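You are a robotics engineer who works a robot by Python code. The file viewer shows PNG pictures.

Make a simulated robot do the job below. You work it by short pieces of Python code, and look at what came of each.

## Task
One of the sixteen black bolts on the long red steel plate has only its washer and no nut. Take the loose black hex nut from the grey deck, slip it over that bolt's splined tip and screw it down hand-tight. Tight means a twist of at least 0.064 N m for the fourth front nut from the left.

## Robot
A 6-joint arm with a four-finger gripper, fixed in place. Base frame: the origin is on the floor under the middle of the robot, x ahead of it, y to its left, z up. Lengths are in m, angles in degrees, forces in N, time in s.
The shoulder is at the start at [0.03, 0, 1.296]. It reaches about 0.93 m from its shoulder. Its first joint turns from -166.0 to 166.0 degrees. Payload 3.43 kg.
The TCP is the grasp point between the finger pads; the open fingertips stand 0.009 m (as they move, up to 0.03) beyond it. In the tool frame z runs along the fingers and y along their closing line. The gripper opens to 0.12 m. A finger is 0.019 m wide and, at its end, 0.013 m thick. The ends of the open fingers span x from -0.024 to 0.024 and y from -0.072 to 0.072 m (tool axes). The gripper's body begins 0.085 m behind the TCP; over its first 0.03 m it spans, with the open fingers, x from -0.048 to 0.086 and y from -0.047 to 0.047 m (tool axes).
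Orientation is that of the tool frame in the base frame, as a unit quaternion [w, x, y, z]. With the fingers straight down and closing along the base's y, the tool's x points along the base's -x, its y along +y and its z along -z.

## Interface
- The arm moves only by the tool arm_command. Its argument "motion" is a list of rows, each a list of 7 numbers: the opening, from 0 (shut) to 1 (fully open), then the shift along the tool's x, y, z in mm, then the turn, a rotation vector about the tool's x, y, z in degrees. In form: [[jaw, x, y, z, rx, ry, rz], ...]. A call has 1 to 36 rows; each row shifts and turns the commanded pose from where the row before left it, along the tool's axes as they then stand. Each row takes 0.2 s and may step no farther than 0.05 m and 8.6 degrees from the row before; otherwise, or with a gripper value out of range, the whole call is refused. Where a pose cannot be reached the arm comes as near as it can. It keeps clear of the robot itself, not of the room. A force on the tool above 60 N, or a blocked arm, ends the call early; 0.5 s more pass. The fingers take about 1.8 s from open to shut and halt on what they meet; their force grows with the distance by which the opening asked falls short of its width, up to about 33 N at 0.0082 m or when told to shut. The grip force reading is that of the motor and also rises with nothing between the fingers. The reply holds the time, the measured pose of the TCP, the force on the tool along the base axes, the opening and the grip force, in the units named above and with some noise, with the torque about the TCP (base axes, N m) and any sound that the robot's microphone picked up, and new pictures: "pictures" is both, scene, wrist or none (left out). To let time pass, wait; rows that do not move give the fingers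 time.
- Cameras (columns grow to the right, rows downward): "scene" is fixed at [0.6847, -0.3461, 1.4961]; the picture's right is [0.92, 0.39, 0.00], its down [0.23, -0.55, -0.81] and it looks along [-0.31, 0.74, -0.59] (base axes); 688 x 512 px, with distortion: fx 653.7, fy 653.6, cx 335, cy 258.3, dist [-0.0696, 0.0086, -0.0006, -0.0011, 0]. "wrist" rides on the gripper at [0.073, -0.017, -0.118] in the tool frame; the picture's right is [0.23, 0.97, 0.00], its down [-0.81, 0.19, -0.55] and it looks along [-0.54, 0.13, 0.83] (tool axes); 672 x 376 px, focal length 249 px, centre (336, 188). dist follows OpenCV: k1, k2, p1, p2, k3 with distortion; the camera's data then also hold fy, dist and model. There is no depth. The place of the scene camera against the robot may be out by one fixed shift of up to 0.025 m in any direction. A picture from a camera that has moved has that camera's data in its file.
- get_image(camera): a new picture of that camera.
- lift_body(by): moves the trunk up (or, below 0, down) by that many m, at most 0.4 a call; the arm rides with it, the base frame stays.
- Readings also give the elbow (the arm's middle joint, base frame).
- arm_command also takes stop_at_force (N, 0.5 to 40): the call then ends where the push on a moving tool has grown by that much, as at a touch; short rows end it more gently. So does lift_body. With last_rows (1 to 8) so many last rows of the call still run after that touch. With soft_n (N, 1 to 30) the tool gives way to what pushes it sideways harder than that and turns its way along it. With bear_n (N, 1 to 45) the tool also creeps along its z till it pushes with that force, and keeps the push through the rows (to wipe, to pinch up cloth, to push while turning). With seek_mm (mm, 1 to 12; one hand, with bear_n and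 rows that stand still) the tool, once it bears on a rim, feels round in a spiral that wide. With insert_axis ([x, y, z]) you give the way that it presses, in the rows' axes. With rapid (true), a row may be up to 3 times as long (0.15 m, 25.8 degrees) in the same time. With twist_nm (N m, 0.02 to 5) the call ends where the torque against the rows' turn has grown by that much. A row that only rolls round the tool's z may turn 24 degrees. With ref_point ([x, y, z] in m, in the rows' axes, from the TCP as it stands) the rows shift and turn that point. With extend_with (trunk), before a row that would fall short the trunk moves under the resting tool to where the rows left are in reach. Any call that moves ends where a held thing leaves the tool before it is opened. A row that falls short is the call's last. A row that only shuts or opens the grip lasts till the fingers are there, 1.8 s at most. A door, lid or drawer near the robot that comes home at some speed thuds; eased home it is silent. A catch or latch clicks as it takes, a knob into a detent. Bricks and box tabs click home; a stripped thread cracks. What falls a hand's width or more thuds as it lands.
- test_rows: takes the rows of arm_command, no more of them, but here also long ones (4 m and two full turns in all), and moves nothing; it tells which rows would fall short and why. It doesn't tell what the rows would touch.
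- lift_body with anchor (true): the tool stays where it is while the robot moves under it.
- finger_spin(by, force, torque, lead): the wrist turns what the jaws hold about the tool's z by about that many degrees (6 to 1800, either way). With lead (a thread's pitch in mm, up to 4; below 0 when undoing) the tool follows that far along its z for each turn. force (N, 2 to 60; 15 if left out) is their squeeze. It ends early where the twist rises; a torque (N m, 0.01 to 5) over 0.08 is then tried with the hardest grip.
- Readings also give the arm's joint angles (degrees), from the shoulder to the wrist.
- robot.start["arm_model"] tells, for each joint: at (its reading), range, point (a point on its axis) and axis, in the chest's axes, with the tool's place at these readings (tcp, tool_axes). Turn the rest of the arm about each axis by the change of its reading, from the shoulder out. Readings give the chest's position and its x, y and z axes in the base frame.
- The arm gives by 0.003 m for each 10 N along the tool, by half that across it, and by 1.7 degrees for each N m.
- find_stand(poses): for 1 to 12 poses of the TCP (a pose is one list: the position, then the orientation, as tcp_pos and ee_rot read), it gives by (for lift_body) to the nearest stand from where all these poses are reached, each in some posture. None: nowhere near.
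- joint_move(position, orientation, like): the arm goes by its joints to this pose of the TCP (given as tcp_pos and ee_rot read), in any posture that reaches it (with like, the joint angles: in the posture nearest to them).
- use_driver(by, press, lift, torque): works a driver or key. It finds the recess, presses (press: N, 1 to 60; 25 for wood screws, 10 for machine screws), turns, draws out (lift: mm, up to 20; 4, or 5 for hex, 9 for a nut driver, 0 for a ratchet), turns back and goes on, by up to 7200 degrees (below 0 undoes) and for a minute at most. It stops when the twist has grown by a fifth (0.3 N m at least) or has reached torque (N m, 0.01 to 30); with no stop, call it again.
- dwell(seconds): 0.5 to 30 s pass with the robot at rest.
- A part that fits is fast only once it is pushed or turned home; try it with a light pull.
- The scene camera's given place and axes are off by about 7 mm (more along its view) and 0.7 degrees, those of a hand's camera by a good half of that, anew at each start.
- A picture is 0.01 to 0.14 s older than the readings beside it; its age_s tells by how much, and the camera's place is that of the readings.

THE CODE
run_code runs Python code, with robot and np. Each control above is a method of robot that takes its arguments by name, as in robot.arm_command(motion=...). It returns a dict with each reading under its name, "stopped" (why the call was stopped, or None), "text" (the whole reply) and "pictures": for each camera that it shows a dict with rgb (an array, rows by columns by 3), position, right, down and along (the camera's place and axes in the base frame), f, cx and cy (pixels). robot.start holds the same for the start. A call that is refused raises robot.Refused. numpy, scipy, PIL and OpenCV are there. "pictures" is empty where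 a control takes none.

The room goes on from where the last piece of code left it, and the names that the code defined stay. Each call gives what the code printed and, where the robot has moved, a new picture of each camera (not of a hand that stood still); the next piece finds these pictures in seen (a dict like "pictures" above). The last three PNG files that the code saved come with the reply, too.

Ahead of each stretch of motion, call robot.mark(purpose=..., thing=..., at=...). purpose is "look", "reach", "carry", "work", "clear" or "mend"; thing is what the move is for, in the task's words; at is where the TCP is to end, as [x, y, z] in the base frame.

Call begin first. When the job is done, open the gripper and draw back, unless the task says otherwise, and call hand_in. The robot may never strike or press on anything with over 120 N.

Request:
begin()

```text
The code runs in /workdir/runs/start0.
time_s: 0.0
tcp_pos: [0.3121, 0.2958, 1.1226]
ee_rot: [0.0, 0.0, 1.0, -0.001]
wrist_force: [-0.6, 1.0, 0.4]
ft_torque: [0.02, -0.02, 0.01]
opening: 0.1197
gripper_force: 0.1
joint angles: [-46.3, 24.0, 0.0, 117.8, 0.0, 38.2, 46.3]
elbow: [0.1533, 0.1268, 1.605]
trunk travel left (down, up): [-0.208, 0.232]
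chest position: [-0.0002, 0.0002, 1.2974]
chest axes: [[1.0, -0.0002, 0.0], [0.0002, 1.0, 0.0], [0.0, 0.0, 1.0]]
at 0 s; pictures: scene, wrist
```

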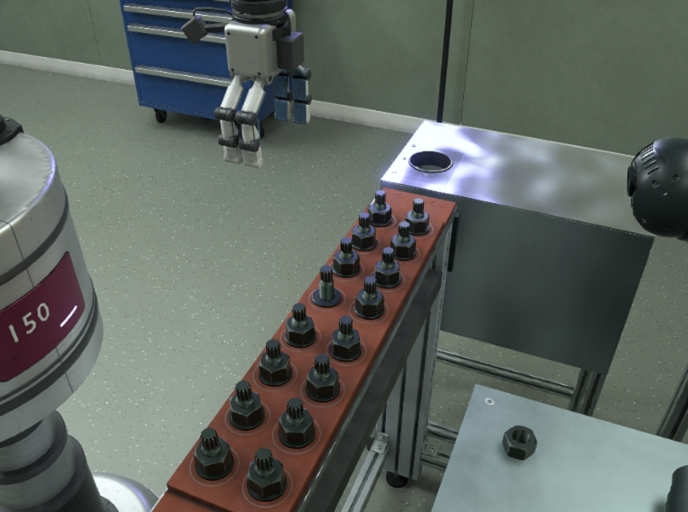

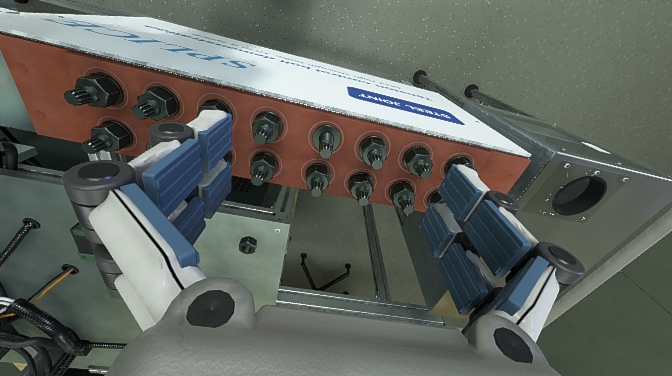

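```python
import cv2, json
from PIL import Image
s=robot.start
print(s.keys())
for k,v in s.items():
    if k not in('pictures',): print(k,v)
for c,p in s['pictures'].items():
    print(c,{k:v for k,v in p.items() if k!='rgb'})
S0=s['pictures']['scene']; W0=s['pictures']['wrist']
def crop(p,x0,y0,x1,y1,sc,name,gamma=1.0):
    im=p['rgb'] if isinstance(p,dict) else p
    a=im[y0:y1,x0:x1]
    if gamma!=1: a=(255*(a/255.)**gamma).astype(np.uint8)
    a=cv2.resize(a,None,fx=sc,fy=sc,interpolation=cv2.INTER_CUBIC)
    Image.fromarray(a).save(name)
crop(S0,170,170,570,512,3,'a.png',0.8)
crop(W0,0,0,672,376,2,'b.png',0.8)
```

```text
dict_keys(['stopped', 'text', 'time_s', 'tcp_pos', 'ee_rot', 'wrist_force', 'ft_torque', 'opening', 'gripper_force', 'joint angles', 'elbow', 'trunk travel left (down, up)', 'chest position', 'chest axes', 'pictures', 'arm_model'])
stopped None
text time_s: 0.0
tcp_pos: [0.3121, 0.2958, 1.1226]
ee_rot: [0.0, 0.0, 1.0, -0.001]
wrist_force: [-0.6, 1.0, 0.4]
ft_torque: [0.02, -0.02, 0.01]
opening: 0.1197
gripper_force: 0.1
joint angles: [-46.3, 24.0, 0.0, 117.8, 0.0, 38.2, 46.3]
elbow: [0.1533, 0.1268, 1.605]
trunk travel left (down, up): [-0.208, 0.232]
chest position: [-0.0002, 0.0002, 1.2974]
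chest axes: [[1.0, -0.0002, 0.0], [0.0002, 1.0, 0.0], [0.0, 0.0, 1.0]]
time_s 0.0
tcp_pos [0.3121, 0.2958, 1.1226]
ee_rot [0.0, 0.0, 1.0, -0.001]
wrist_force [-0.6, 1.0, 0.4]
ft_torque [0.02, -0.02, 0.01]
opening 0.1197
gripper_force 0.1
joint angles [-46.3, 24.0, 0.0, 117.8, 0.0, 38.2, 46.3]
elbow [0.1533, 0.1268, 1.605]
trunk travel left (down, up) [-0.208, 0.232]
chest position [-0.0002, 0.0002, 1.2974]
chest axes [[1.0, -0.0002, 0.0], [0.0002, 1.0, 0.0], [0.0, 0.0, 1.0]]
arm_model {'at': [-46.26, 23.97, 0.0, 117.84, -0.01, 38.19, 46.28], 'range': [[-164.0, 164.0], [-84.0, 118.0], [0.0, 0.0], [2.0, 147.0], [-164.0, 164.0], [-115.0, 115.0], [-172.0, 172.0]], 'point': [[0.03, 0.0, -0.1638], [0.03, 0.0, 0.0], [0.0598, 0.0311, 0.0969], [0.1527, 0.1282, 0.3081], [0.2175, 0.1959, 0.2488], [0.3123, 0.2951, 0.0744], [0.3123, 0.2951, 0.0044]], 'axis': [[0.0, 0.0, -1.0], [-0.7225, 0.6914, 0.0], [0.0, 0.0, 0.0], [-0.7225, 0.6914, 0.0], [0.4274, 0.4467, -0.786], [-0.7226, 0.6913, -0.0001], [0.0, -0.0001, -1.0]], 'slides': [False, False, False, False, False, False, False], 'tcp': [0.3123, 0.295, -0.1736], 'tool_axes': [[-1.0, 0.0001, 0.0], [0.0001, 1.0, -0.0001], [0.0, -0.0001, -1.0]]}
scene {'position': array([ 0.6847, -0.3461,  1.4961]), 'right': array([0.9208, 0.39  , 0.    ]), 'down': array([ 0.2308, -0.545 , -0.8061]), 'along': array([-0.3143,  0.7423, -0.5918]), 'f': 653.7, 'cx': 335.0, 'cy': 258.3, 'fy': 653.6, 'dist': array([-0.0696,  0.0086, -0.0006, -0.0011,  0.    ]), 'model': 'radial', 'age_s': 0.039}
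wrist {'position': array([0.2383, 0.2772, 1.24  ]), 'right': array([-0.2311,  0.9729, -0.0013]), 'down': array([0.8109, 0.1933, 0.5523]), 'along': array([ 0.5376,  0.1266, -0.8336]), 'f': 248.6, 'cx': 336.0, 'cy': 188.0, 'age_s': 0.024}
at 0 s; pictures: a.png, b.png
```

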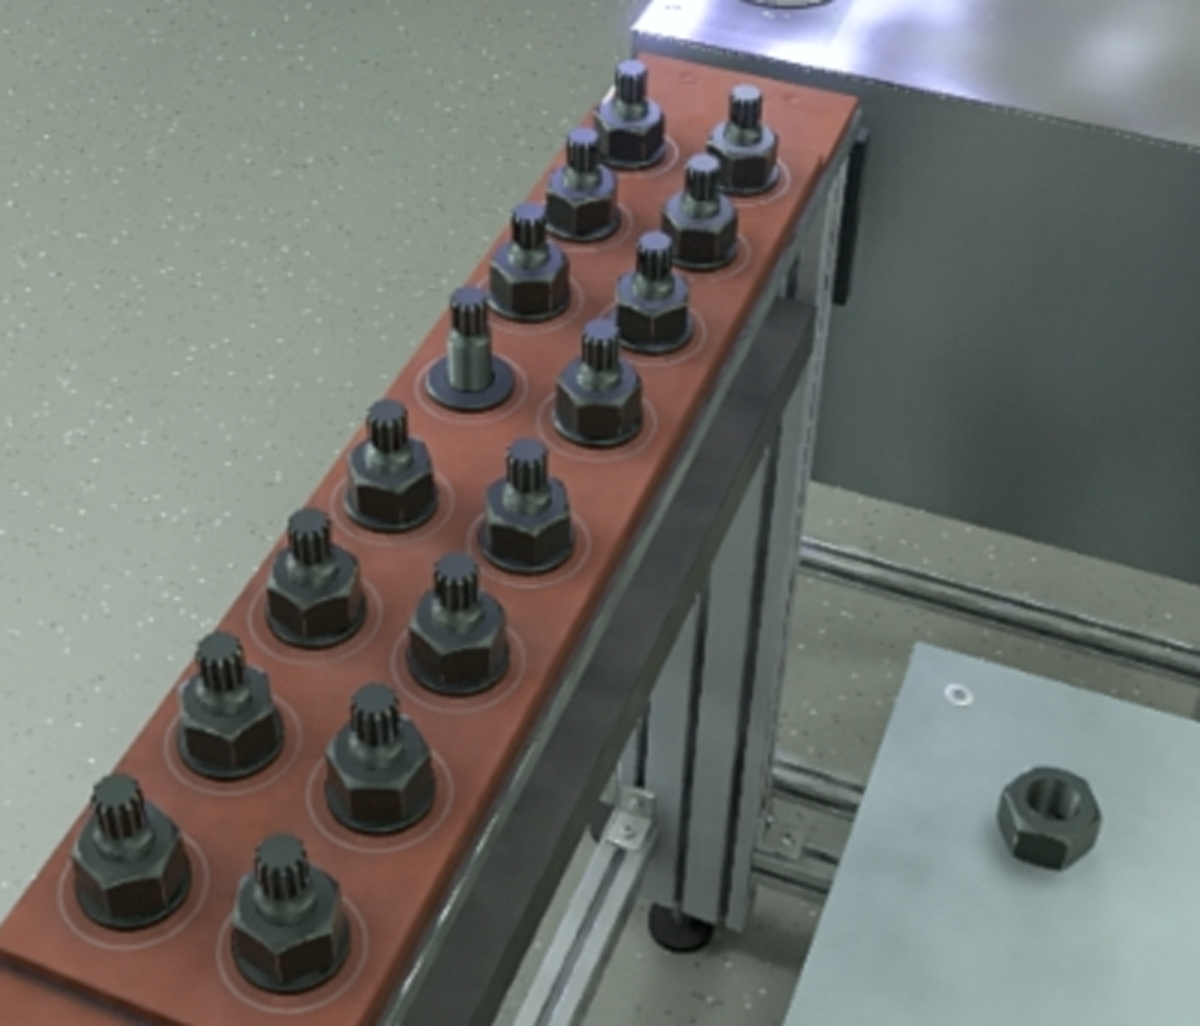

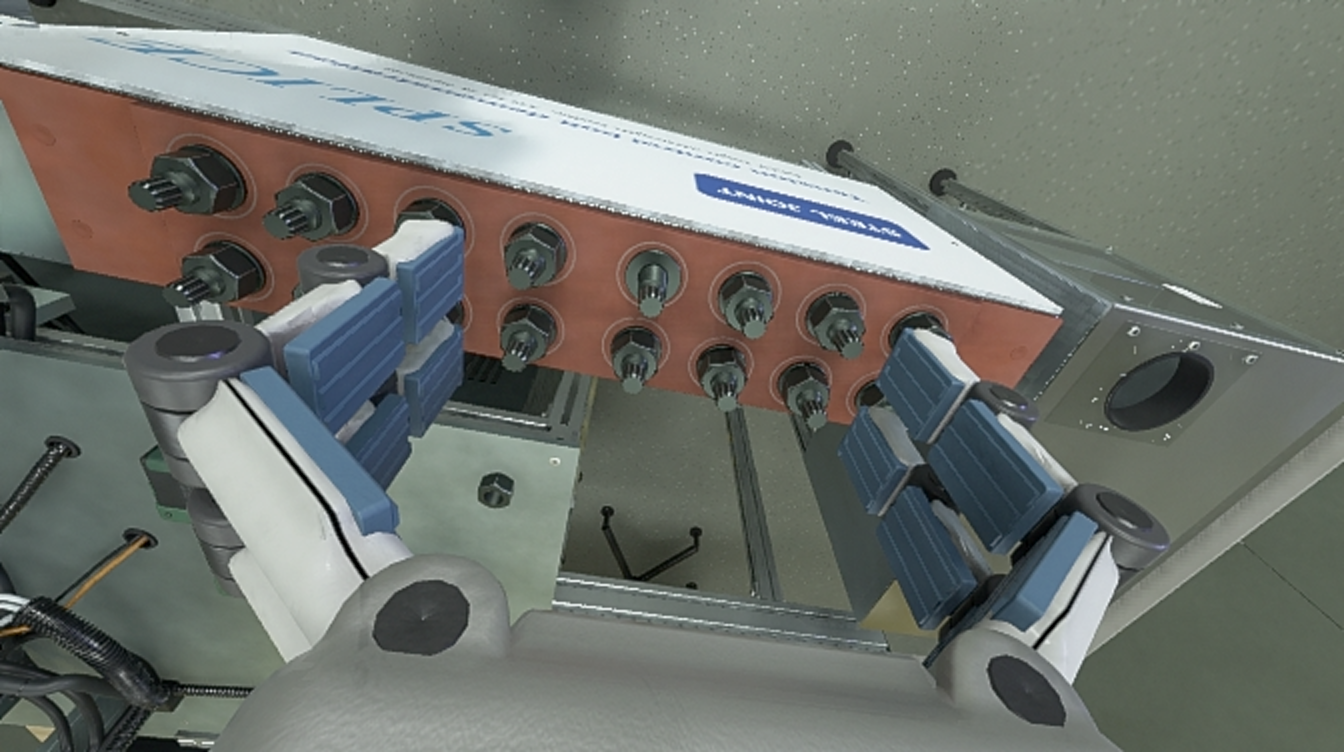

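```python
from scipy.spatial.transform import Rotation as Rot
def ray(p,u,v):
    if 'dist' in p:
        K=np.array([[p['f'],0,p['cx']],[0,p['fy'],p['cy']],[0,0,1.]])
        x,y=cv2.undistortPoints(np.array([[[u,v]]],float),K,np.array(p['dist'],float))[0,0]
    else: x,y=(u-p['cx'])/p['f'],(v-p['cy'])/p['f']
    d=x*p['right']+y*p['down']+p['along']
    return np.array(p['position']),d/np.linalg.norm(d)
def proj(p,X):
    X=np.atleast_2d(X)-p['position']
    c=np.stack([X@p['right'],X@p['down'],X@p['along']],1)
    if 'dist' in p:
        K=np.array([[p['f'],0,p['cx']],[0,p['fy'],p['cy']],[0,0,1.]])
        return cv2.projectPoints(c,np.zeros(3),np.zeros(3),K,np.array(p['dist'],float))[0][:,0]
    return np.stack([p['cx']+p['f']*c[:,0]/c[:,2],p['cy']+p['f']*c[:,1]/c[:,2]],1)
def tri(rays):
    A=np.zeros((3,3));b=np.zeros(3)
    for o,d in rays:
        M=np.eye(3)-np.outer(d,d);A+=M;b+=M@o
    X=np.linalg.solve(A,b)
    return X,[float(np.linalg.norm(np.cross(X-o,d))) for o,d in rays]
def onz(p,u,v,z):
    o,d=ray(p,u,v);return o+d*(z-o[2])/d[2]
def avg(cam,n=8):
    ps=[robot.get_image(camera=cam)['pictures'][cam] for _ in range(n)]
    p=dict(ps[-1]);p['rgb']=np.mean([q['rgb'].astype(float) for q in ps],0).round().astype(np.uint8)
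    for k in('position','right','down','along'): p[k]=np.mean([q[k] for q in ps],0)
    return p
def gcrop(p,x0,y0,x1,y1,sc,name,gamma=0.8,step=10,pts=None,lines=None):
    im=p['rgb'][y0:y1,x0:x1]
    a=(255*(im/255.)**gamma).astype(np.uint8)
    a=cv2.resize(a,None,fx=sc,fy=sc,interpolation=cv2.INTER_CUBIC)
    f=lambda u,v:(int(round((u-x0+.5)*sc-.5)),int(round((v-y0+.5)*sc-.5)))
    for u in range((x0//step+1)*step,x1,step):
        X=f(u,0)[0];cv2.line(a,(X,0),(X,8),(255,255,0),1);cv2.putText(a,str(u),(X-12,20),0,0.38,(255,255,0),1)
    for v in range((y0//step+1)*step,y1,step):
        Y=f(0,v)[1];cv2.line(a,(0,Y),(8,Y),(255,255,0),1);cv2.putText(a,str(v),(10,Y+4),0,0.38,(255,255,0),1)
    if pts is not None:
        for u,v in pts: cv2.circle(a,f(u,v),2,(255,0,0),-1)
    if lines is not None:
        for L in lines:
            cv2.polylines(a,[np.array([f(u,v) for u,v in L],np.int32)],False,(0,255,0),1,cv2.LINE_AA)
    Image.fromarray(a).save(name)
S0=avg('scene');W0=avg('wrist')
gcrop(S0,270,180,440,340,6,'a.png')
gcrop(W0,230,100,440,265,6,'b.png')
gcrop(S0,490,415,550,470,16,'c.png',step=5)
```

```text
at 0 s; pictures: a.png, b.png, c.png
```

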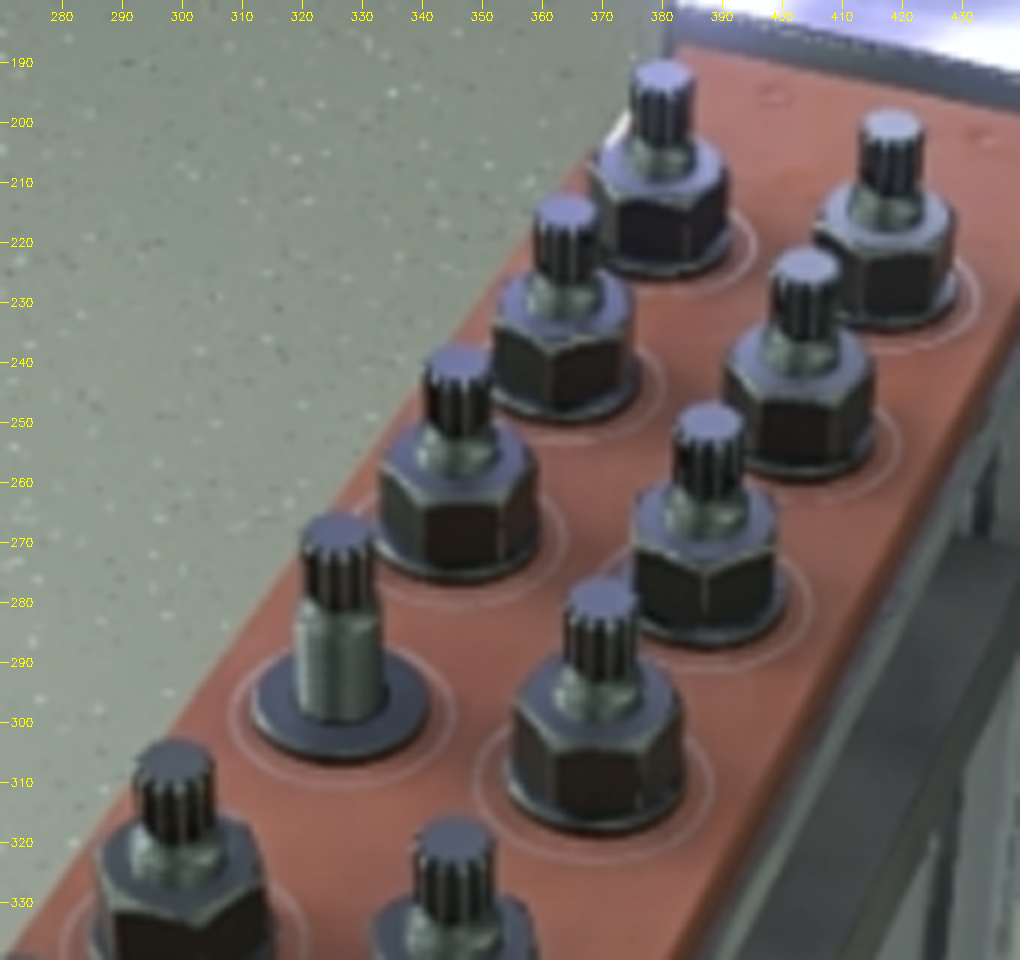

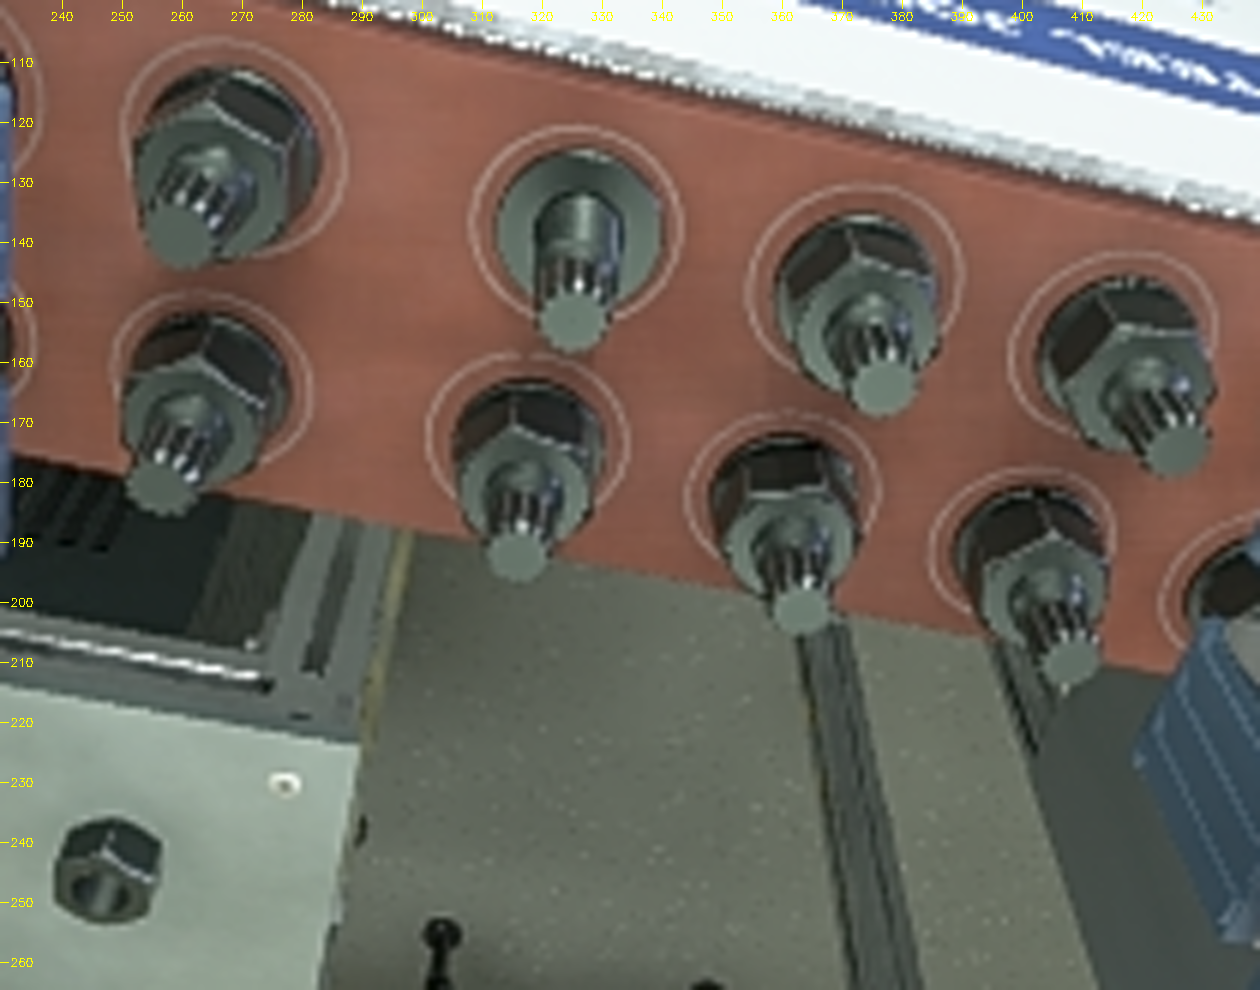

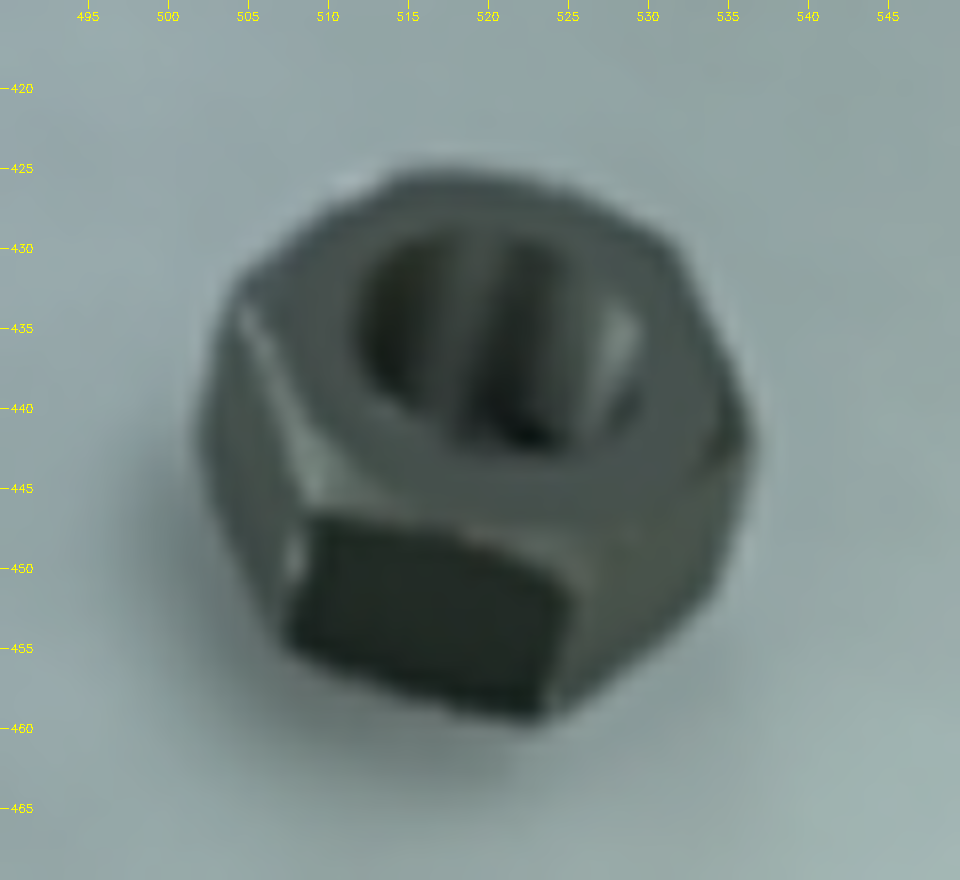

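```python
def px(X,Y,x0,y0,sc): return ((X+.5)/sc-.5+x0,(Y+.5)/sc-.5+y0)
sc_={'F4':(175,765),'F5':(338,536),'F6':(458,365),'F7':(565,213),'F8':(662,77),'B4':(453,840),'B5':(602,600),'B6':(709,424),'B7':(805,267),'B8':(891,128),'wash':(340,696)}
wr_={'F4':(181,237),'F5':(572,321),'F6':(883,388),'F7':(1174,450),'B4':(161,488),'B5':(517,555),'B6':(802,609),'B7':(1069,661),'wash':(579,227),'nut':(99,890),'rivet':(284,785)}
sp={k:px(*v,270,180,6) for k,v in sc_.items()}
wp={k:px(*v,230,100,6) for k,v in wr_.items()}
sp['nut']=px(500,338,490,415,16); sp['rivet']=px(959,694,170,170,3)
P={}
for k in wp:
    X,e=tri([ray(S0,*sp[k]),ray(W0,*wp[k])]);P[k]=X
    print(k,X.round(4),np.round(e,4))
z=P['nut'][2]-0.002
cs=[onz(S0,*px(*c,490,415,16),z) for c in [(238,290),(400,170),(675,238),(755,440),(572,592),(312,512)]]
c=np.mean(cs,0);print(c)
for q in cs: print(np.linalg.norm(q-c),np.degrees(np.arctan2(*(q-c)[[1,0]])))
```

```text
F4 [0.3859 0.2175 0.9479] [0.0096 0.0096]
F5 [0.3866 0.302  0.9483] [0.0106 0.0106]
F6 [0.387  0.3739 0.9483] [0.0114 0.0114]
F7 [0.3875 0.4458 0.9479] [0.0123 0.0123]
B4 [0.4504 0.217  0.9477] [0.0099 0.0099]
B5 [0.4512 0.3023 0.9475] [0.0112 0.0112]
B6 [0.4517 0.3749 0.9467] [0.0117 0.0117]
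B7 [0.4525 0.4473 0.9462] [0.0123 0.0123]
wash [0.3853 0.3019 0.9004] [0.0117 0.0117]
nut [0.6886 0.1873 0.8662] [0.0117 0.0117]
rivet [0.6408 0.2454 0.8461] [0.0116 0.0116]
[0.69563579 0.19814669 0.86424089]
0.019321697704513308 178.79054113575705
0.019392663681650345 121.37065806067388
0.02088558012832953 59.26334079284058
0.01955595939913666 3.1753035487525523
0.02021979206251267 -62.79028577101112
0.020623388005813398 -119.11055701189854
at 0 s; pictures: none, as the robot has not moved
```

```python
gcrop(S0,170,0,330,180,6,'a.png')
gcrop(S0,430,100,688,512,2,'b.png',0.6,step=20)
gcrop(W0,0,130,330,376,4,'c.png',0.7,step=20)
T=np.array(s['tcp_pos'])
for x in(-0.024,0.024):
    for y in (-0.072,-0.06,0.06,0.072): print(x,y,proj(S0,T+[x,y,-0.009]).round(1),proj(W0,T+[x,y,-0.009]).round(1))
print(proj(S0,W0['position']))
```

```text
-0.024 -0.072 [[214.6 179.3]] [[210.5 109.2]]
-0.024 -0.06 [[219.9 174.8]] [[234.9 114.7]]
-0.024 0.06 [[266.6 134.4]] [[449.9 163.1]]
-0.024 0.072 [[270.8 130.8]] [[468.9 167.4]]
0.024 -0.072 [[250.1 187.2]] [[213.7 186.6]]
0.024 -0.06 [[255.  182.4]] [[233.9 190.4]]
0.024 0.06 [[299.  140.6]] [[416.  224.6]]
0.024 0.072 [[302.9 136.9]] [[432.4 227.6]]
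[[190.72397741  55.4532999 ]]
at 0 s; pictures: a.png, b.png, c.png
```

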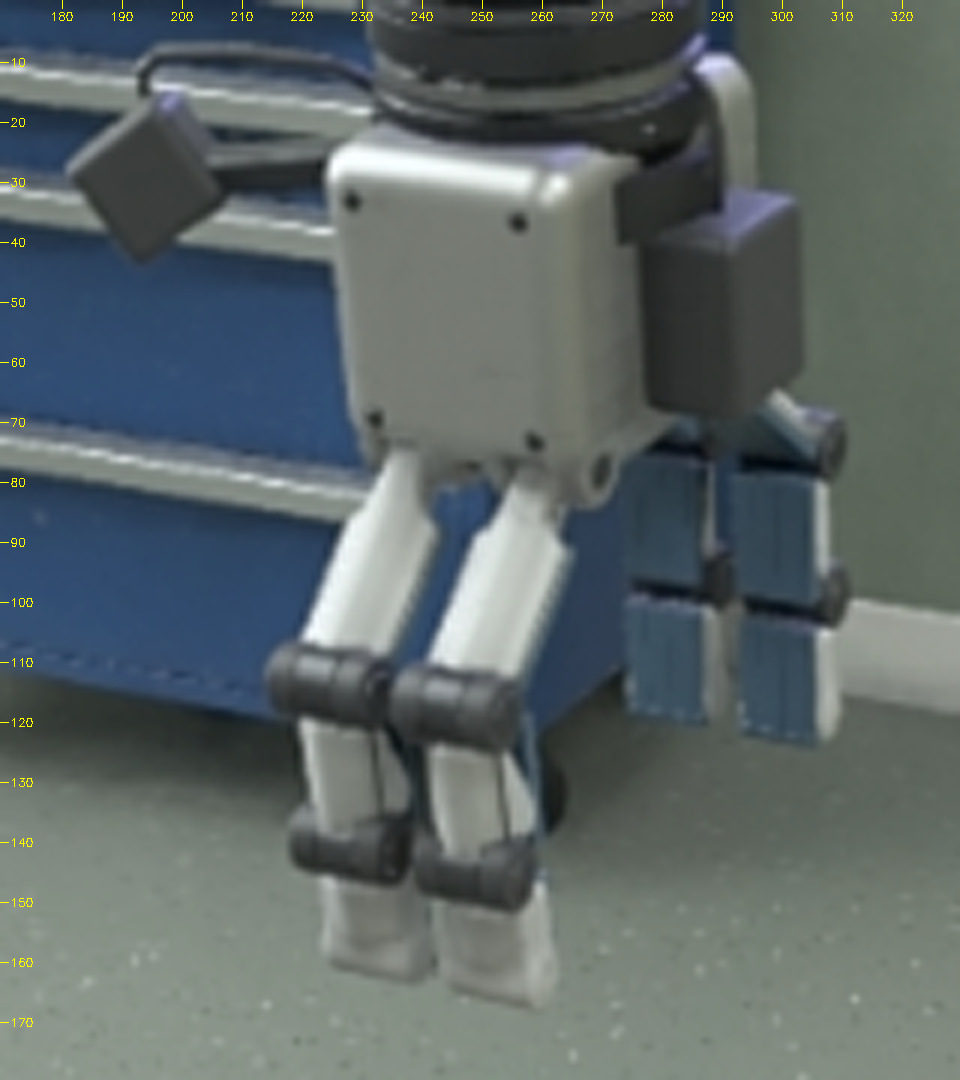

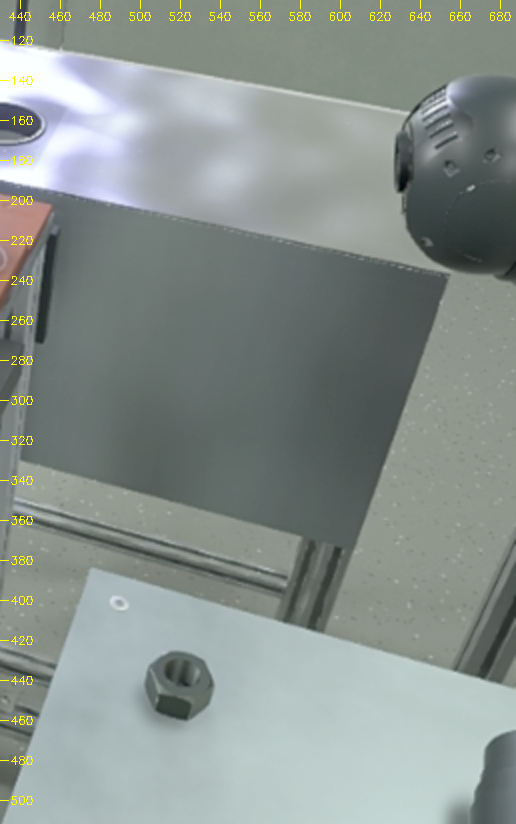

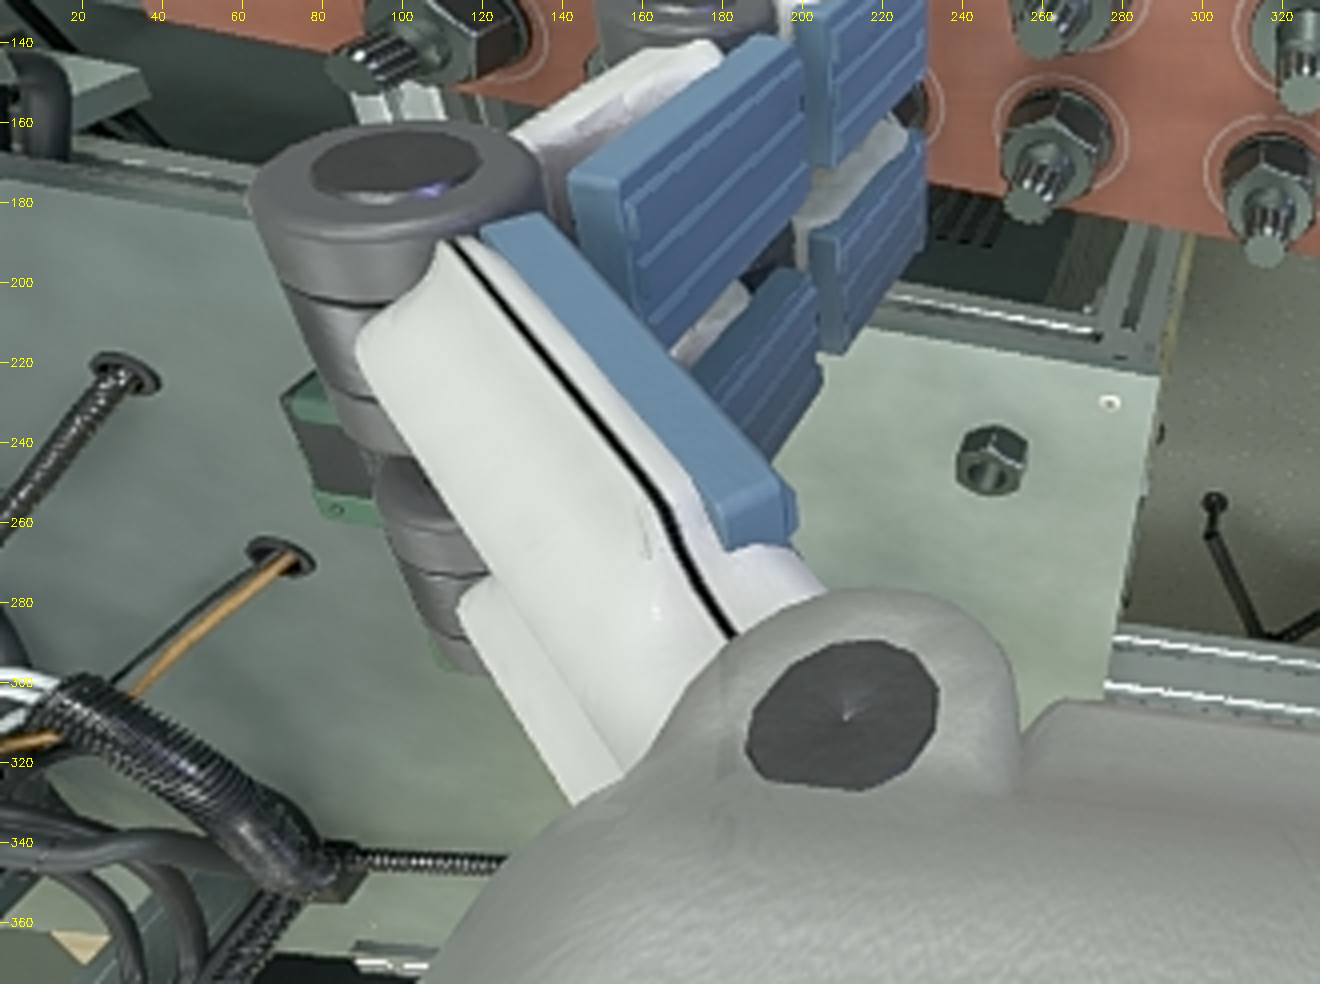

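```python
S0=avg('scene',16)
gcrop(S0,600,120,688,260,7,'a.png',0.55)
gcrop(S0,600,350,688,512,6,'b.png',0.6)
gcrop(W0,0,200,200,376,5,'c.png',0.6,step=20)
for uv in[(627,182),(660,185),(672,490)]:
    o,d=ray(S0,*uv)
    for t in(0.3,0.4,0.5,0.6,0.7,0.8,0.9,1.0,1.1):
        X=o+d*t+[-0.005,-0.016,-0.017];print(uv,t,X.round(3),proj(W0,X).round(0))
```

```text
(627, 182) 0.3 [ 0.7   -0.095  1.344] [[-683.  971.]]
(627, 182) 0.4 [ 0.707 -0.006  1.299] [[-236.  722.]]
(627, 182) 0.5 [0.714 0.083 1.254] [[ -3. 592.]]
(627, 182) 0.6 [0.721 0.172 1.21 ] [[141. 512.]]
(627, 182) 0.7 [0.728 0.261 1.165] [[237. 458.]]
(627, 182) 0.8 [0.735 0.35  1.12 ] [[307. 419.]]
(627, 182) 0.9 [0.742 0.44  1.075] [[360. 390.]]
(627, 182) 1.0 [0.749 0.529 1.03 ] [[401. 367.]]
(627, 182) 1.1 [0.756 0.618 0.985] [[435. 348.]]
(660, 185) 0.3 [ 0.713 -0.095  1.346] [[-644.  960.]]
(660, 185) 0.4 [ 0.725 -0.006  1.302] [[-219.  722.]]
(660, 185) 0.5 [0.736 0.083 1.257] [[  5. 597.]]
(660, 185) 0.6 [0.747 0.171 1.213] [[142. 520.]]
(660, 185) 0.7 [0.758 0.26  1.169] [[235. 468.]]
(660, 185) 0.8 [0.769 0.349 1.124] [[303. 430.]]
(660, 185) 0.9 [0.781 0.438 1.08 ] [[354. 402.]]
(660, 185) 1.0 [0.792 0.527 1.036] [[394. 379.]]
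(660, 185) 1.1 [0.803 0.616 0.991] [[426. 361.]]
(672, 490) 0.3 [ 0.745 -0.173  1.256] [[-346.  596.]]
(672, 490) 0.4 [ 0.767 -0.11   1.181] [[-100.  469.]]
(672, 490) 0.5 [ 0.789 -0.047  1.107] [[ 36. 399.]]
(672, 490) 0.6 [0.81  0.016 1.032] [[122. 354.]]
(672, 490) 0.7 [0.832 0.079 0.958] [[181. 323.]]
(672, 490) 0.8 [0.854 0.142 0.883] [[225. 300.]]
(672, 490) 0.9 [0.876 0.205 0.809] [[258. 283.]]
(672, 490) 1.0 [0.898 0.269 0.734] [[285. 269.]]
(672, 490) 1.1 [0.919 0.332 0.66 ] [[306. 258.]]
at 0 s; pictures: a.png, b.png, c.png
```

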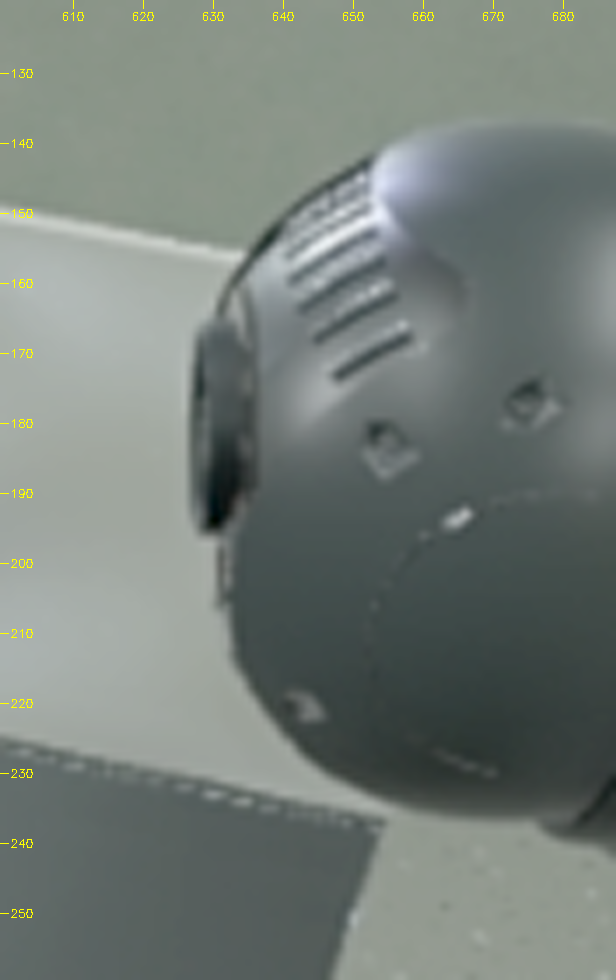

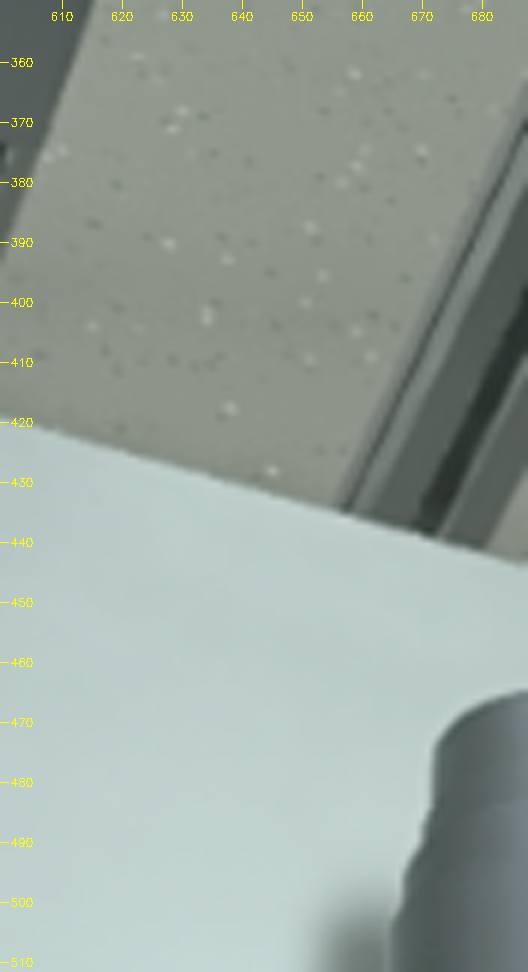

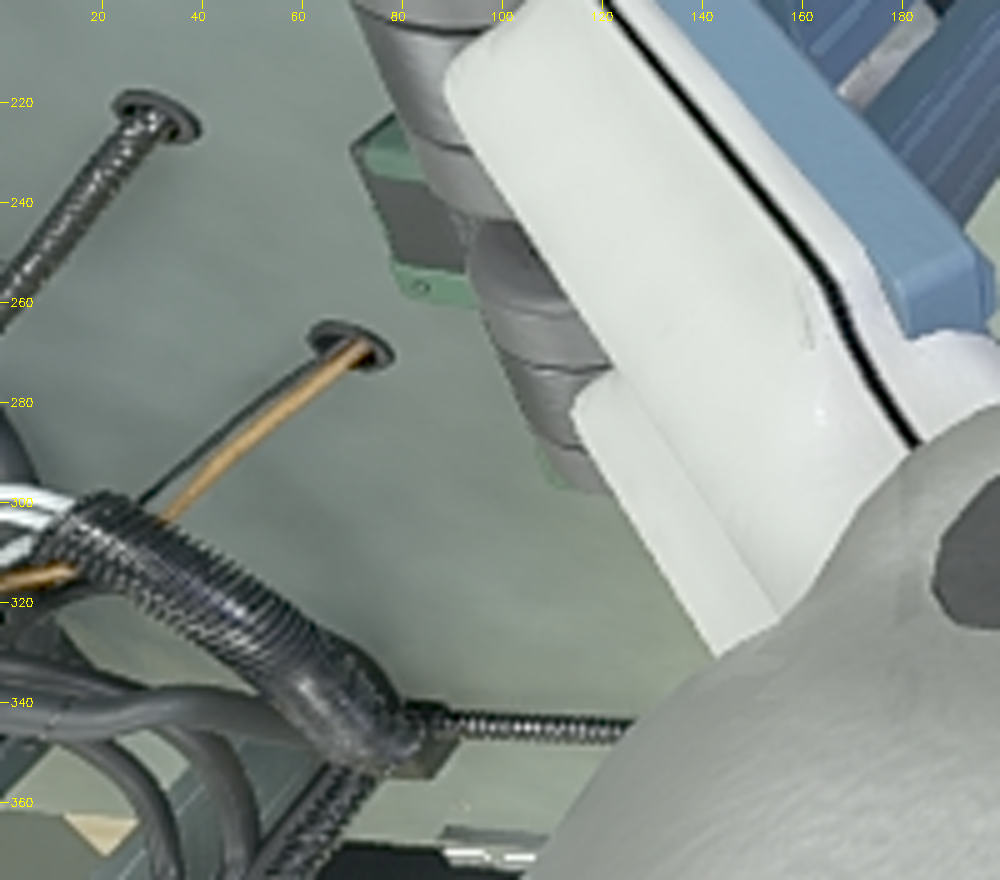

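```python
for i in range(3):
    r=robot.get_image(camera='wrist');print({k:v for k,v in r.items() if k!='pictures'}, {k:v for k,v in r['pictures']['wrist'].items() if k!='rgb'})
gcrop(W0,170,95,260,230,7,'a.png')
gcrop(W0,405,150,505,280,7,'b.png')
gcrop(S0,180,325,350,512,5,'c.png')
```

```text
{'stopped': None, 'text': 'taken', 'taken': ''} {'position': array([0.2383, 0.2772, 1.24  ]), 'right': array([-0.2311,  0.9729, -0.0013]), 'down': array([0.8109, 0.1933, 0.5523]), 'along': array([ 0.5376,  0.1266, -0.8336]), 'f': 248.6, 'cx': 336.0, 'cy': 188.0, 'age_s': 0.024}
{'stopped': None, 'text': 'taken', 'taken': ''} {'position': array([0.2383, 0.2772, 1.24  ]), 'right': array([-0.2311,  0.9729, -0.0013]), 'down': array([0.8109, 0.1933, 0.5523]), 'along': array([ 0.5376,  0.1266, -0.8336]), 'f': 248.6, 'cx': 336.0, 'cy': 188.0, 'age_s': 0.024}
{'stopped': None, 'text': 'taken', 'taken': ''} {'position': array([0.2383, 0.2772, 1.24  ]), 'right': array([-0.2311,  0.9729, -0.0013]), 'down': array([0.8109, 0.1933, 0.5523]), 'along': array([ 0.5376,  0.1266, -0.8336]), 'f': 248.6, 'cx': 336.0, 'cy': 188.0, 'age_s': 0.024}
at 0 s; pictures: a.png, b.png, c.png
```

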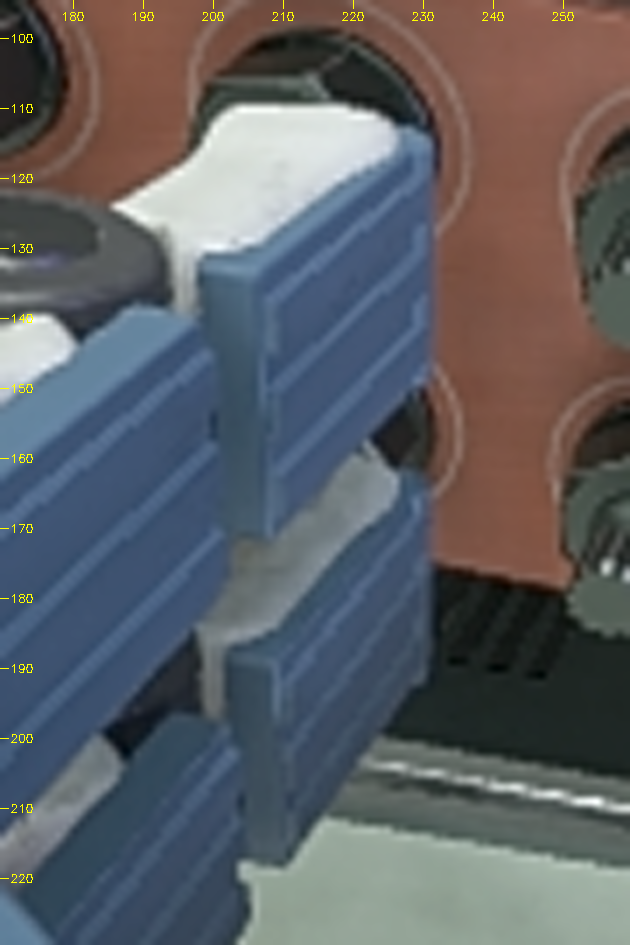

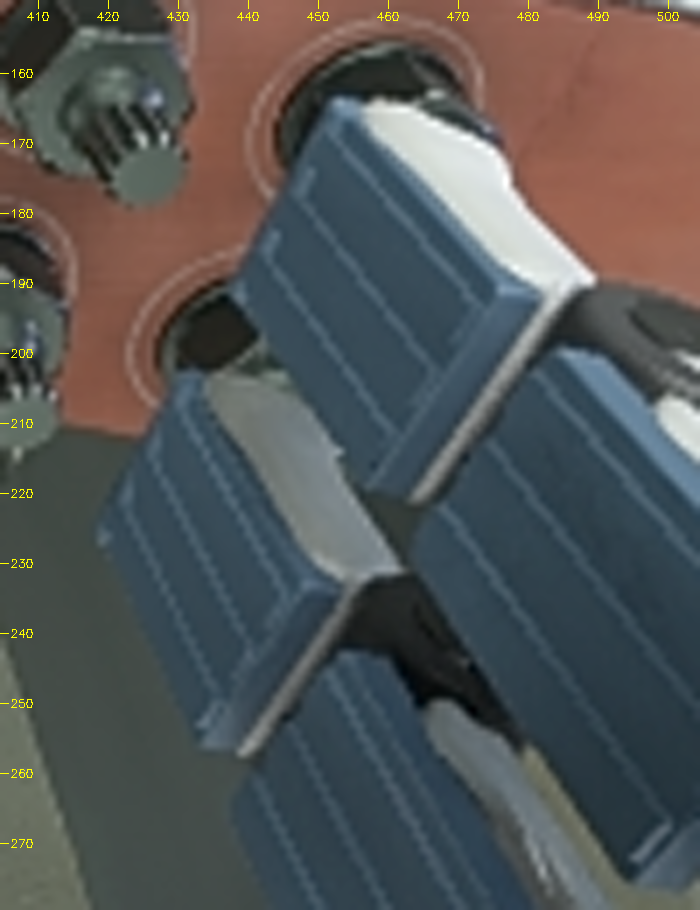

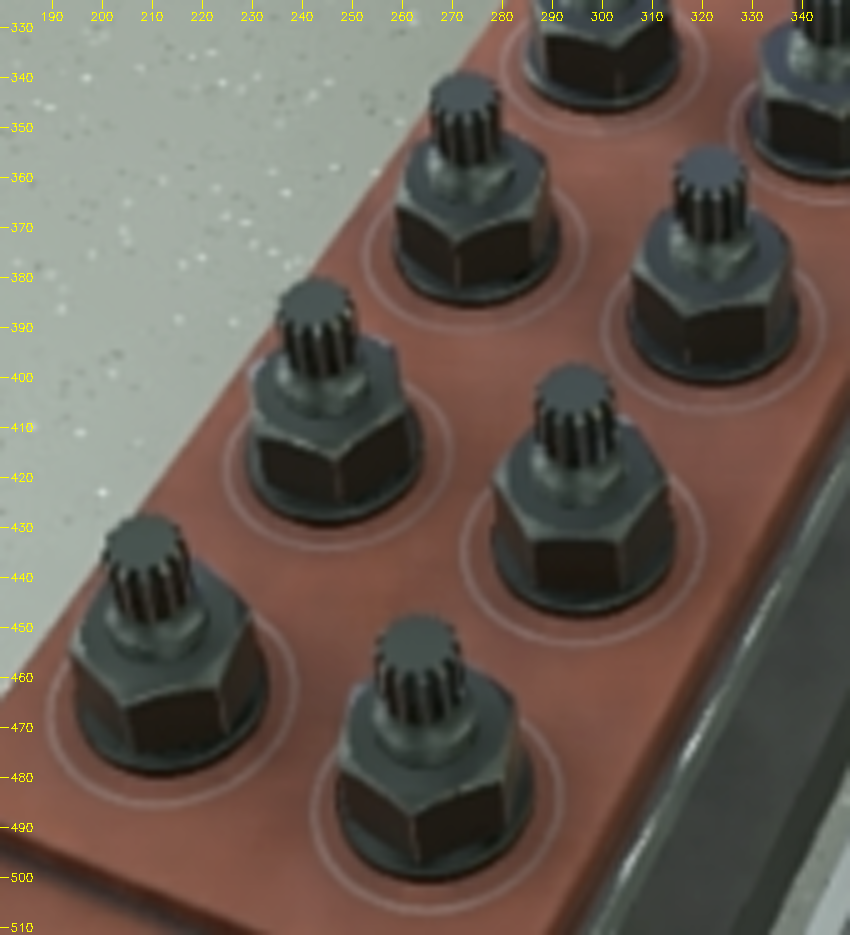

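```python
from scipy.optimize import least_squares
def Rq(q): return Rot.from_quat([q[1],q[2],q[3],q[0]]).as_matrix()
R0=Rq(s['ee_rot']);T0=np.array(s['tcp_pos'])
for k,v in {'F3':(465,95),'F2':(316,302),'F1':(146,541),'B3':(710,169),'B2':(574,390),'B1':(418,643)}.items(): sp[k]=px(*v,180,325,5)
wp['F1']=(69.5,97.5); wp['F2']=(138.5,112); wp['B1']=(88,147)
def corr(p,c):
    # c: 3 shift in cam axes, 3 rot in cam axes
    A=np.stack([p['right'],p['down'],p['along']],1)
    U,_,Vt=np.linalg.svd(A);A=U@Vt
    q=dict(p);q['position']=p['position']+A@c[:3]
    B=A@Rot.from_rotvec(c[3:6]).as_matrix()
    q['right'],q['down'],q['along']=B.T
    return q
# pad corner obs: (sx, xtype, sy, ztype)
padW=[((1,'o',-1,'t'),px(433,130,170,95,7)),((1,'i',-1,'t'),px(433,378,170,95,7)),((-1,'i',-1,'t'),px(432,477,170,95,7)),((-1,'o',-1,'t'),px(431,678,170,95,7)),
((1,'o',-1,'b'),px(263,262,170,95,7)),((1,'i',-1,'b'),px(272,540,170,95,7)),((-1,'i',-1,'b'),px(278,652,170,95,7)),((-1,'o',-1,'b'),px(288,866,170,95,7)),
((1,'o',1,'t'),px(332,96,405,150,7)),((1,'i',1,'t'),px(228,290,405,150,7)),((-1,'i',1,'t'),px(180,370,405,150,7)),((-1,'o',1,'t'),px(96,536,405,150,7)),
((1,'o',1,'b'),px(497,285,405,150,7)),((1,'i',1,'b'),px(365,492,405,150,7)),((-1,'i',1,'b'),px(310,577,405,150,7)),((-1,'o',1,'b'),px(200,748,405,150,7))]
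padS=[((1,'o',1,'t'),px(629,714,170,0,6)),((1,'i',1,'t'),px(706,724,170,0,6)),((-1,'i',1,'t'),px(741,736,170,0,6)),((-1,'o',1,'t'),px(817,747,170,0,6)),
((1,'o',1,'b'),px(627,595,170,0,6)),((-1,'o',1,'b'),px(816,628,170,0,6))]
views=[(S0,'s',sp),(W0,'w',wp)]
def BA(verbose=True):
    names=sorted({k for _,_,o in views for k in o if sum(k in oo for _,_,oo in views)>=2})
    X0=np.array([tri([ray(p,*o[k]) for p,_,o in views if k in o])[0] for k in names])
    nv=len(views)
    def un(x): return x[:6],x[6:12],x[12:17],x[17:17+6*nv].reshape(-1,6),x[17+6*nv:].reshape(-1,3)
    def f(x):
        cs,cw,g,dv,X=un(x);r=[]
        for i,(p,t,o) in enumerate(views):
            q=corr(p,cs if t=='s' else cw+dv[i])
            ks=[k for k in o if k in names]
            r.append(((proj(q,X[[names.index(k) for k in ks]])-np.array([o[k] for k in ks]))/0.4).ravel())
        def pad(k): return T0+R0@np.array([k[0]*(g[0] if k[1]=='o' else g[1]),k[2]*g[2],g[3] if k[3]=='t' else g[4]])
        r.append(((proj(corr(W0,cw),np.array([pad(k) for k,_ in padW]))-np.array([u for _,u in padW]))/0.7).ravel())
        r.append(((proj(corr(S0,cs),np.array([pad(k) for k,_ in padS]))-np.array([u for _,u in padS]))/0.7).ravel())
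        r+= [cs[:3]/0.015,cs[3:]/np.radians(0.5),cw[:3]/0.003,cw[3:]/np.radians(0.3),(g-[0.0235,0.005,0.06,0.009,-0.02])/[0.001,0.002,0.001,0.001,0.01]]
        r.append((dv/np.array([0.0003]*3+[0.001]*3)).ravel())
        zz=np.array([X[i,2] for i,k in enumerate(names) if k[0] in'FB' and len(k)==2]);r.append((zz-zz.mean())/0.0003)
        r.append((X[names.index('F5'),:2]-X[names.index('wash'),:2])/0.0003)
        return np.concatenate(r)
    x0=np.concatenate([np.zeros(12),[0.0235,0.005,0.06,0.009,-0.02],np.zeros(6*nv),X0.ravel()])
    o=least_squares(f,x0,x_scale=0.001,loss='soft_l1')
    cs,cw,g,dv,X=un(o.x);sd=un(np.sqrt(np.diag(np.linalg.inv(o.jac.T@o.jac))))
    if verbose:
        print('cost',o.cost,len(o.fun));print('cs',(cs[:3]*1e3).round(1),np.degrees(cs[3:]).round(2));print('cw',(cw[:3]*1e3).round(1),np.degrees(cw[3:]).round(2),(sd[1][:3]*1e3).round(1));print('g',(g*1e3).round(1))
        for k,x,e in zip(names,X,sd[4]):print(k,x.round(4),(e*1e3).round(1))
    return cs,cw,dict(zip(names,X))
cs,cw,P=BA()
Sc=corr(S0,cs)
z=P['nut'][2]-0.0015
cc=[onz(Sc,*px(*c,490,415,16),z) for c in [(238,290),(400,170),(675,238),(755,440),(572,592),(312,512)]]
c=np.mean(cc,0);print(c)
for q in cc: print(np.linalg.norm(q-c),np.degrees(np.arctan2(*(q-c)[[1,0]])))
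for dz in (0,0.03,0.06,0.1):
  for dx in (0,-0.05,-0.1):
    X=P['nut']+[dx,0,0.248+dz];print(dx,dz,proj(Sc,X).round(0),0.06*654/((X-Sc['position'])@Sc['along']))
```

```text
cost 31.073972689798115 142
cs [-6.  15.5 -7.6] [-0.52 -0.3   0.32]
cw [-1.2  1.   4.3] [0.32 0.48 0.02] [0.7 0.8 2. ]
g [ 23.3   4.4  60.2   8.8 -18.1]
B1 [ 0.4512 -0.0111  0.9277] [2.3 4.4 3. ]
B4 [0.4517 0.2104 0.9279] [2.3 1.7 3. ]
B5 [0.452  0.2984 0.9279] [2.2 1.2 3. ]
B6 [0.4518 0.3727 0.9278] [2.2 1.6 3. ]
B7 [0.4519 0.4463 0.9278] [2.2 2.4 3. ]
F1 [ 0.3858 -0.0118  0.9282] [1.7 4.4 3. ]
F2 [0.3856 0.0629 0.9278] [1.6 3.3 3. ]
F4 [0.3864 0.2103 0.9278] [1.5 1.6 3. ]
F5 [0.386  0.2982 0.9278] [1.5 1.  3. ]
F6 [0.3862 0.3723 0.9278] [1.4 1.5 2.9]
F7 [0.386  0.446  0.9278] [1.5 2.3 2.9]
nut [0.6933 0.1822 0.8449] [5.4 2.6 4.3]
rivet [0.6444 0.2412 0.8239] [4.7 2.1 4.5]
wash [0.3858 0.2982 0.8779] [1.5 1.1 3.7]
[0.69340681 0.18022357 0.84336112]
0.01952739677412226 178.6708482154317
0.019485197611248572 121.62130893841976
0.020921999689918553 59.03555526832195
0.019756970539771893 3.0354948502992922
0.02030648284051796 -62.53232371178929
0.020663259373884673 -119.33037921888206
0 0 [[563. 275.]] 61.82901168073016
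-0.05 0 [[512. 264.]] 60.32194263687642
-0.1 0 [[463. 252.]] 58.886594390298384
0 0.03 [[569. 251.]] 63.63080049420678
-0.05 0.03 [[517. 239.]] 62.03574816161687
-0.1 0.03 [[467. 228.]] 60.5187075937932
0 0.06 [[576. 224.]] 65.5407549956263
-0.05 0.06 [[522. 213.]] 63.84978309207997
-0.1 0.06 [[470. 202.]] 62.243871802337935
0 0.1 [[585. 187.]] 68.27315543779703
-0.05 0.1 [[529. 176.]] 66.44022248545157
-0.1 0.1 [[475. 166.]] 64.70313408198746
at 0 s; pictures: none, as the robot has not moved
```

```python
def qR(R):
    x,y,z,w=Rot.from_matrix(R).as_quat();return [float(w),float(x),float(y),float(z)]
RD=np.diag([-1.,1,-1])
def Rt(lean=0,yaw=0): return Rot.from_euler('z',yaw,degrees=True).as_matrix()@Rot.from_euler('y',-lean,degrees=True).as_matrix()@RD
for lean in(0,1,2,3,5,8,12,15):
    R=Rt(lean);p=np.array([0.693,0.182,0.828])-R[:,2]*0.028
    r=robot.find_stand(poses=[list(map(float,p))+qR(R),[0.386,0.298,0.99]+qR(R),[0.386,0.298,0.91]+qR(RD)])
    print(lean,R[:,2].round(3),r['text'])
```

```text
0 [ 0.  0. -1.] by: None
1 [ 0.017  0.    -1.   ] by: None
2 [ 0.035  0.    -0.999] by: None
3 [ 0.052  0.    -0.999] by: None
5 [ 0.087  0.    -0.996] by: None
8 [ 0.139  0.    -0.99 ] by: None
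12 [ 0.208  0.    -0.978] by: -0.1
15 [ 0.259  0.    -0.966] by: -0.1
at 0 s; pictures: scene, wrist
```

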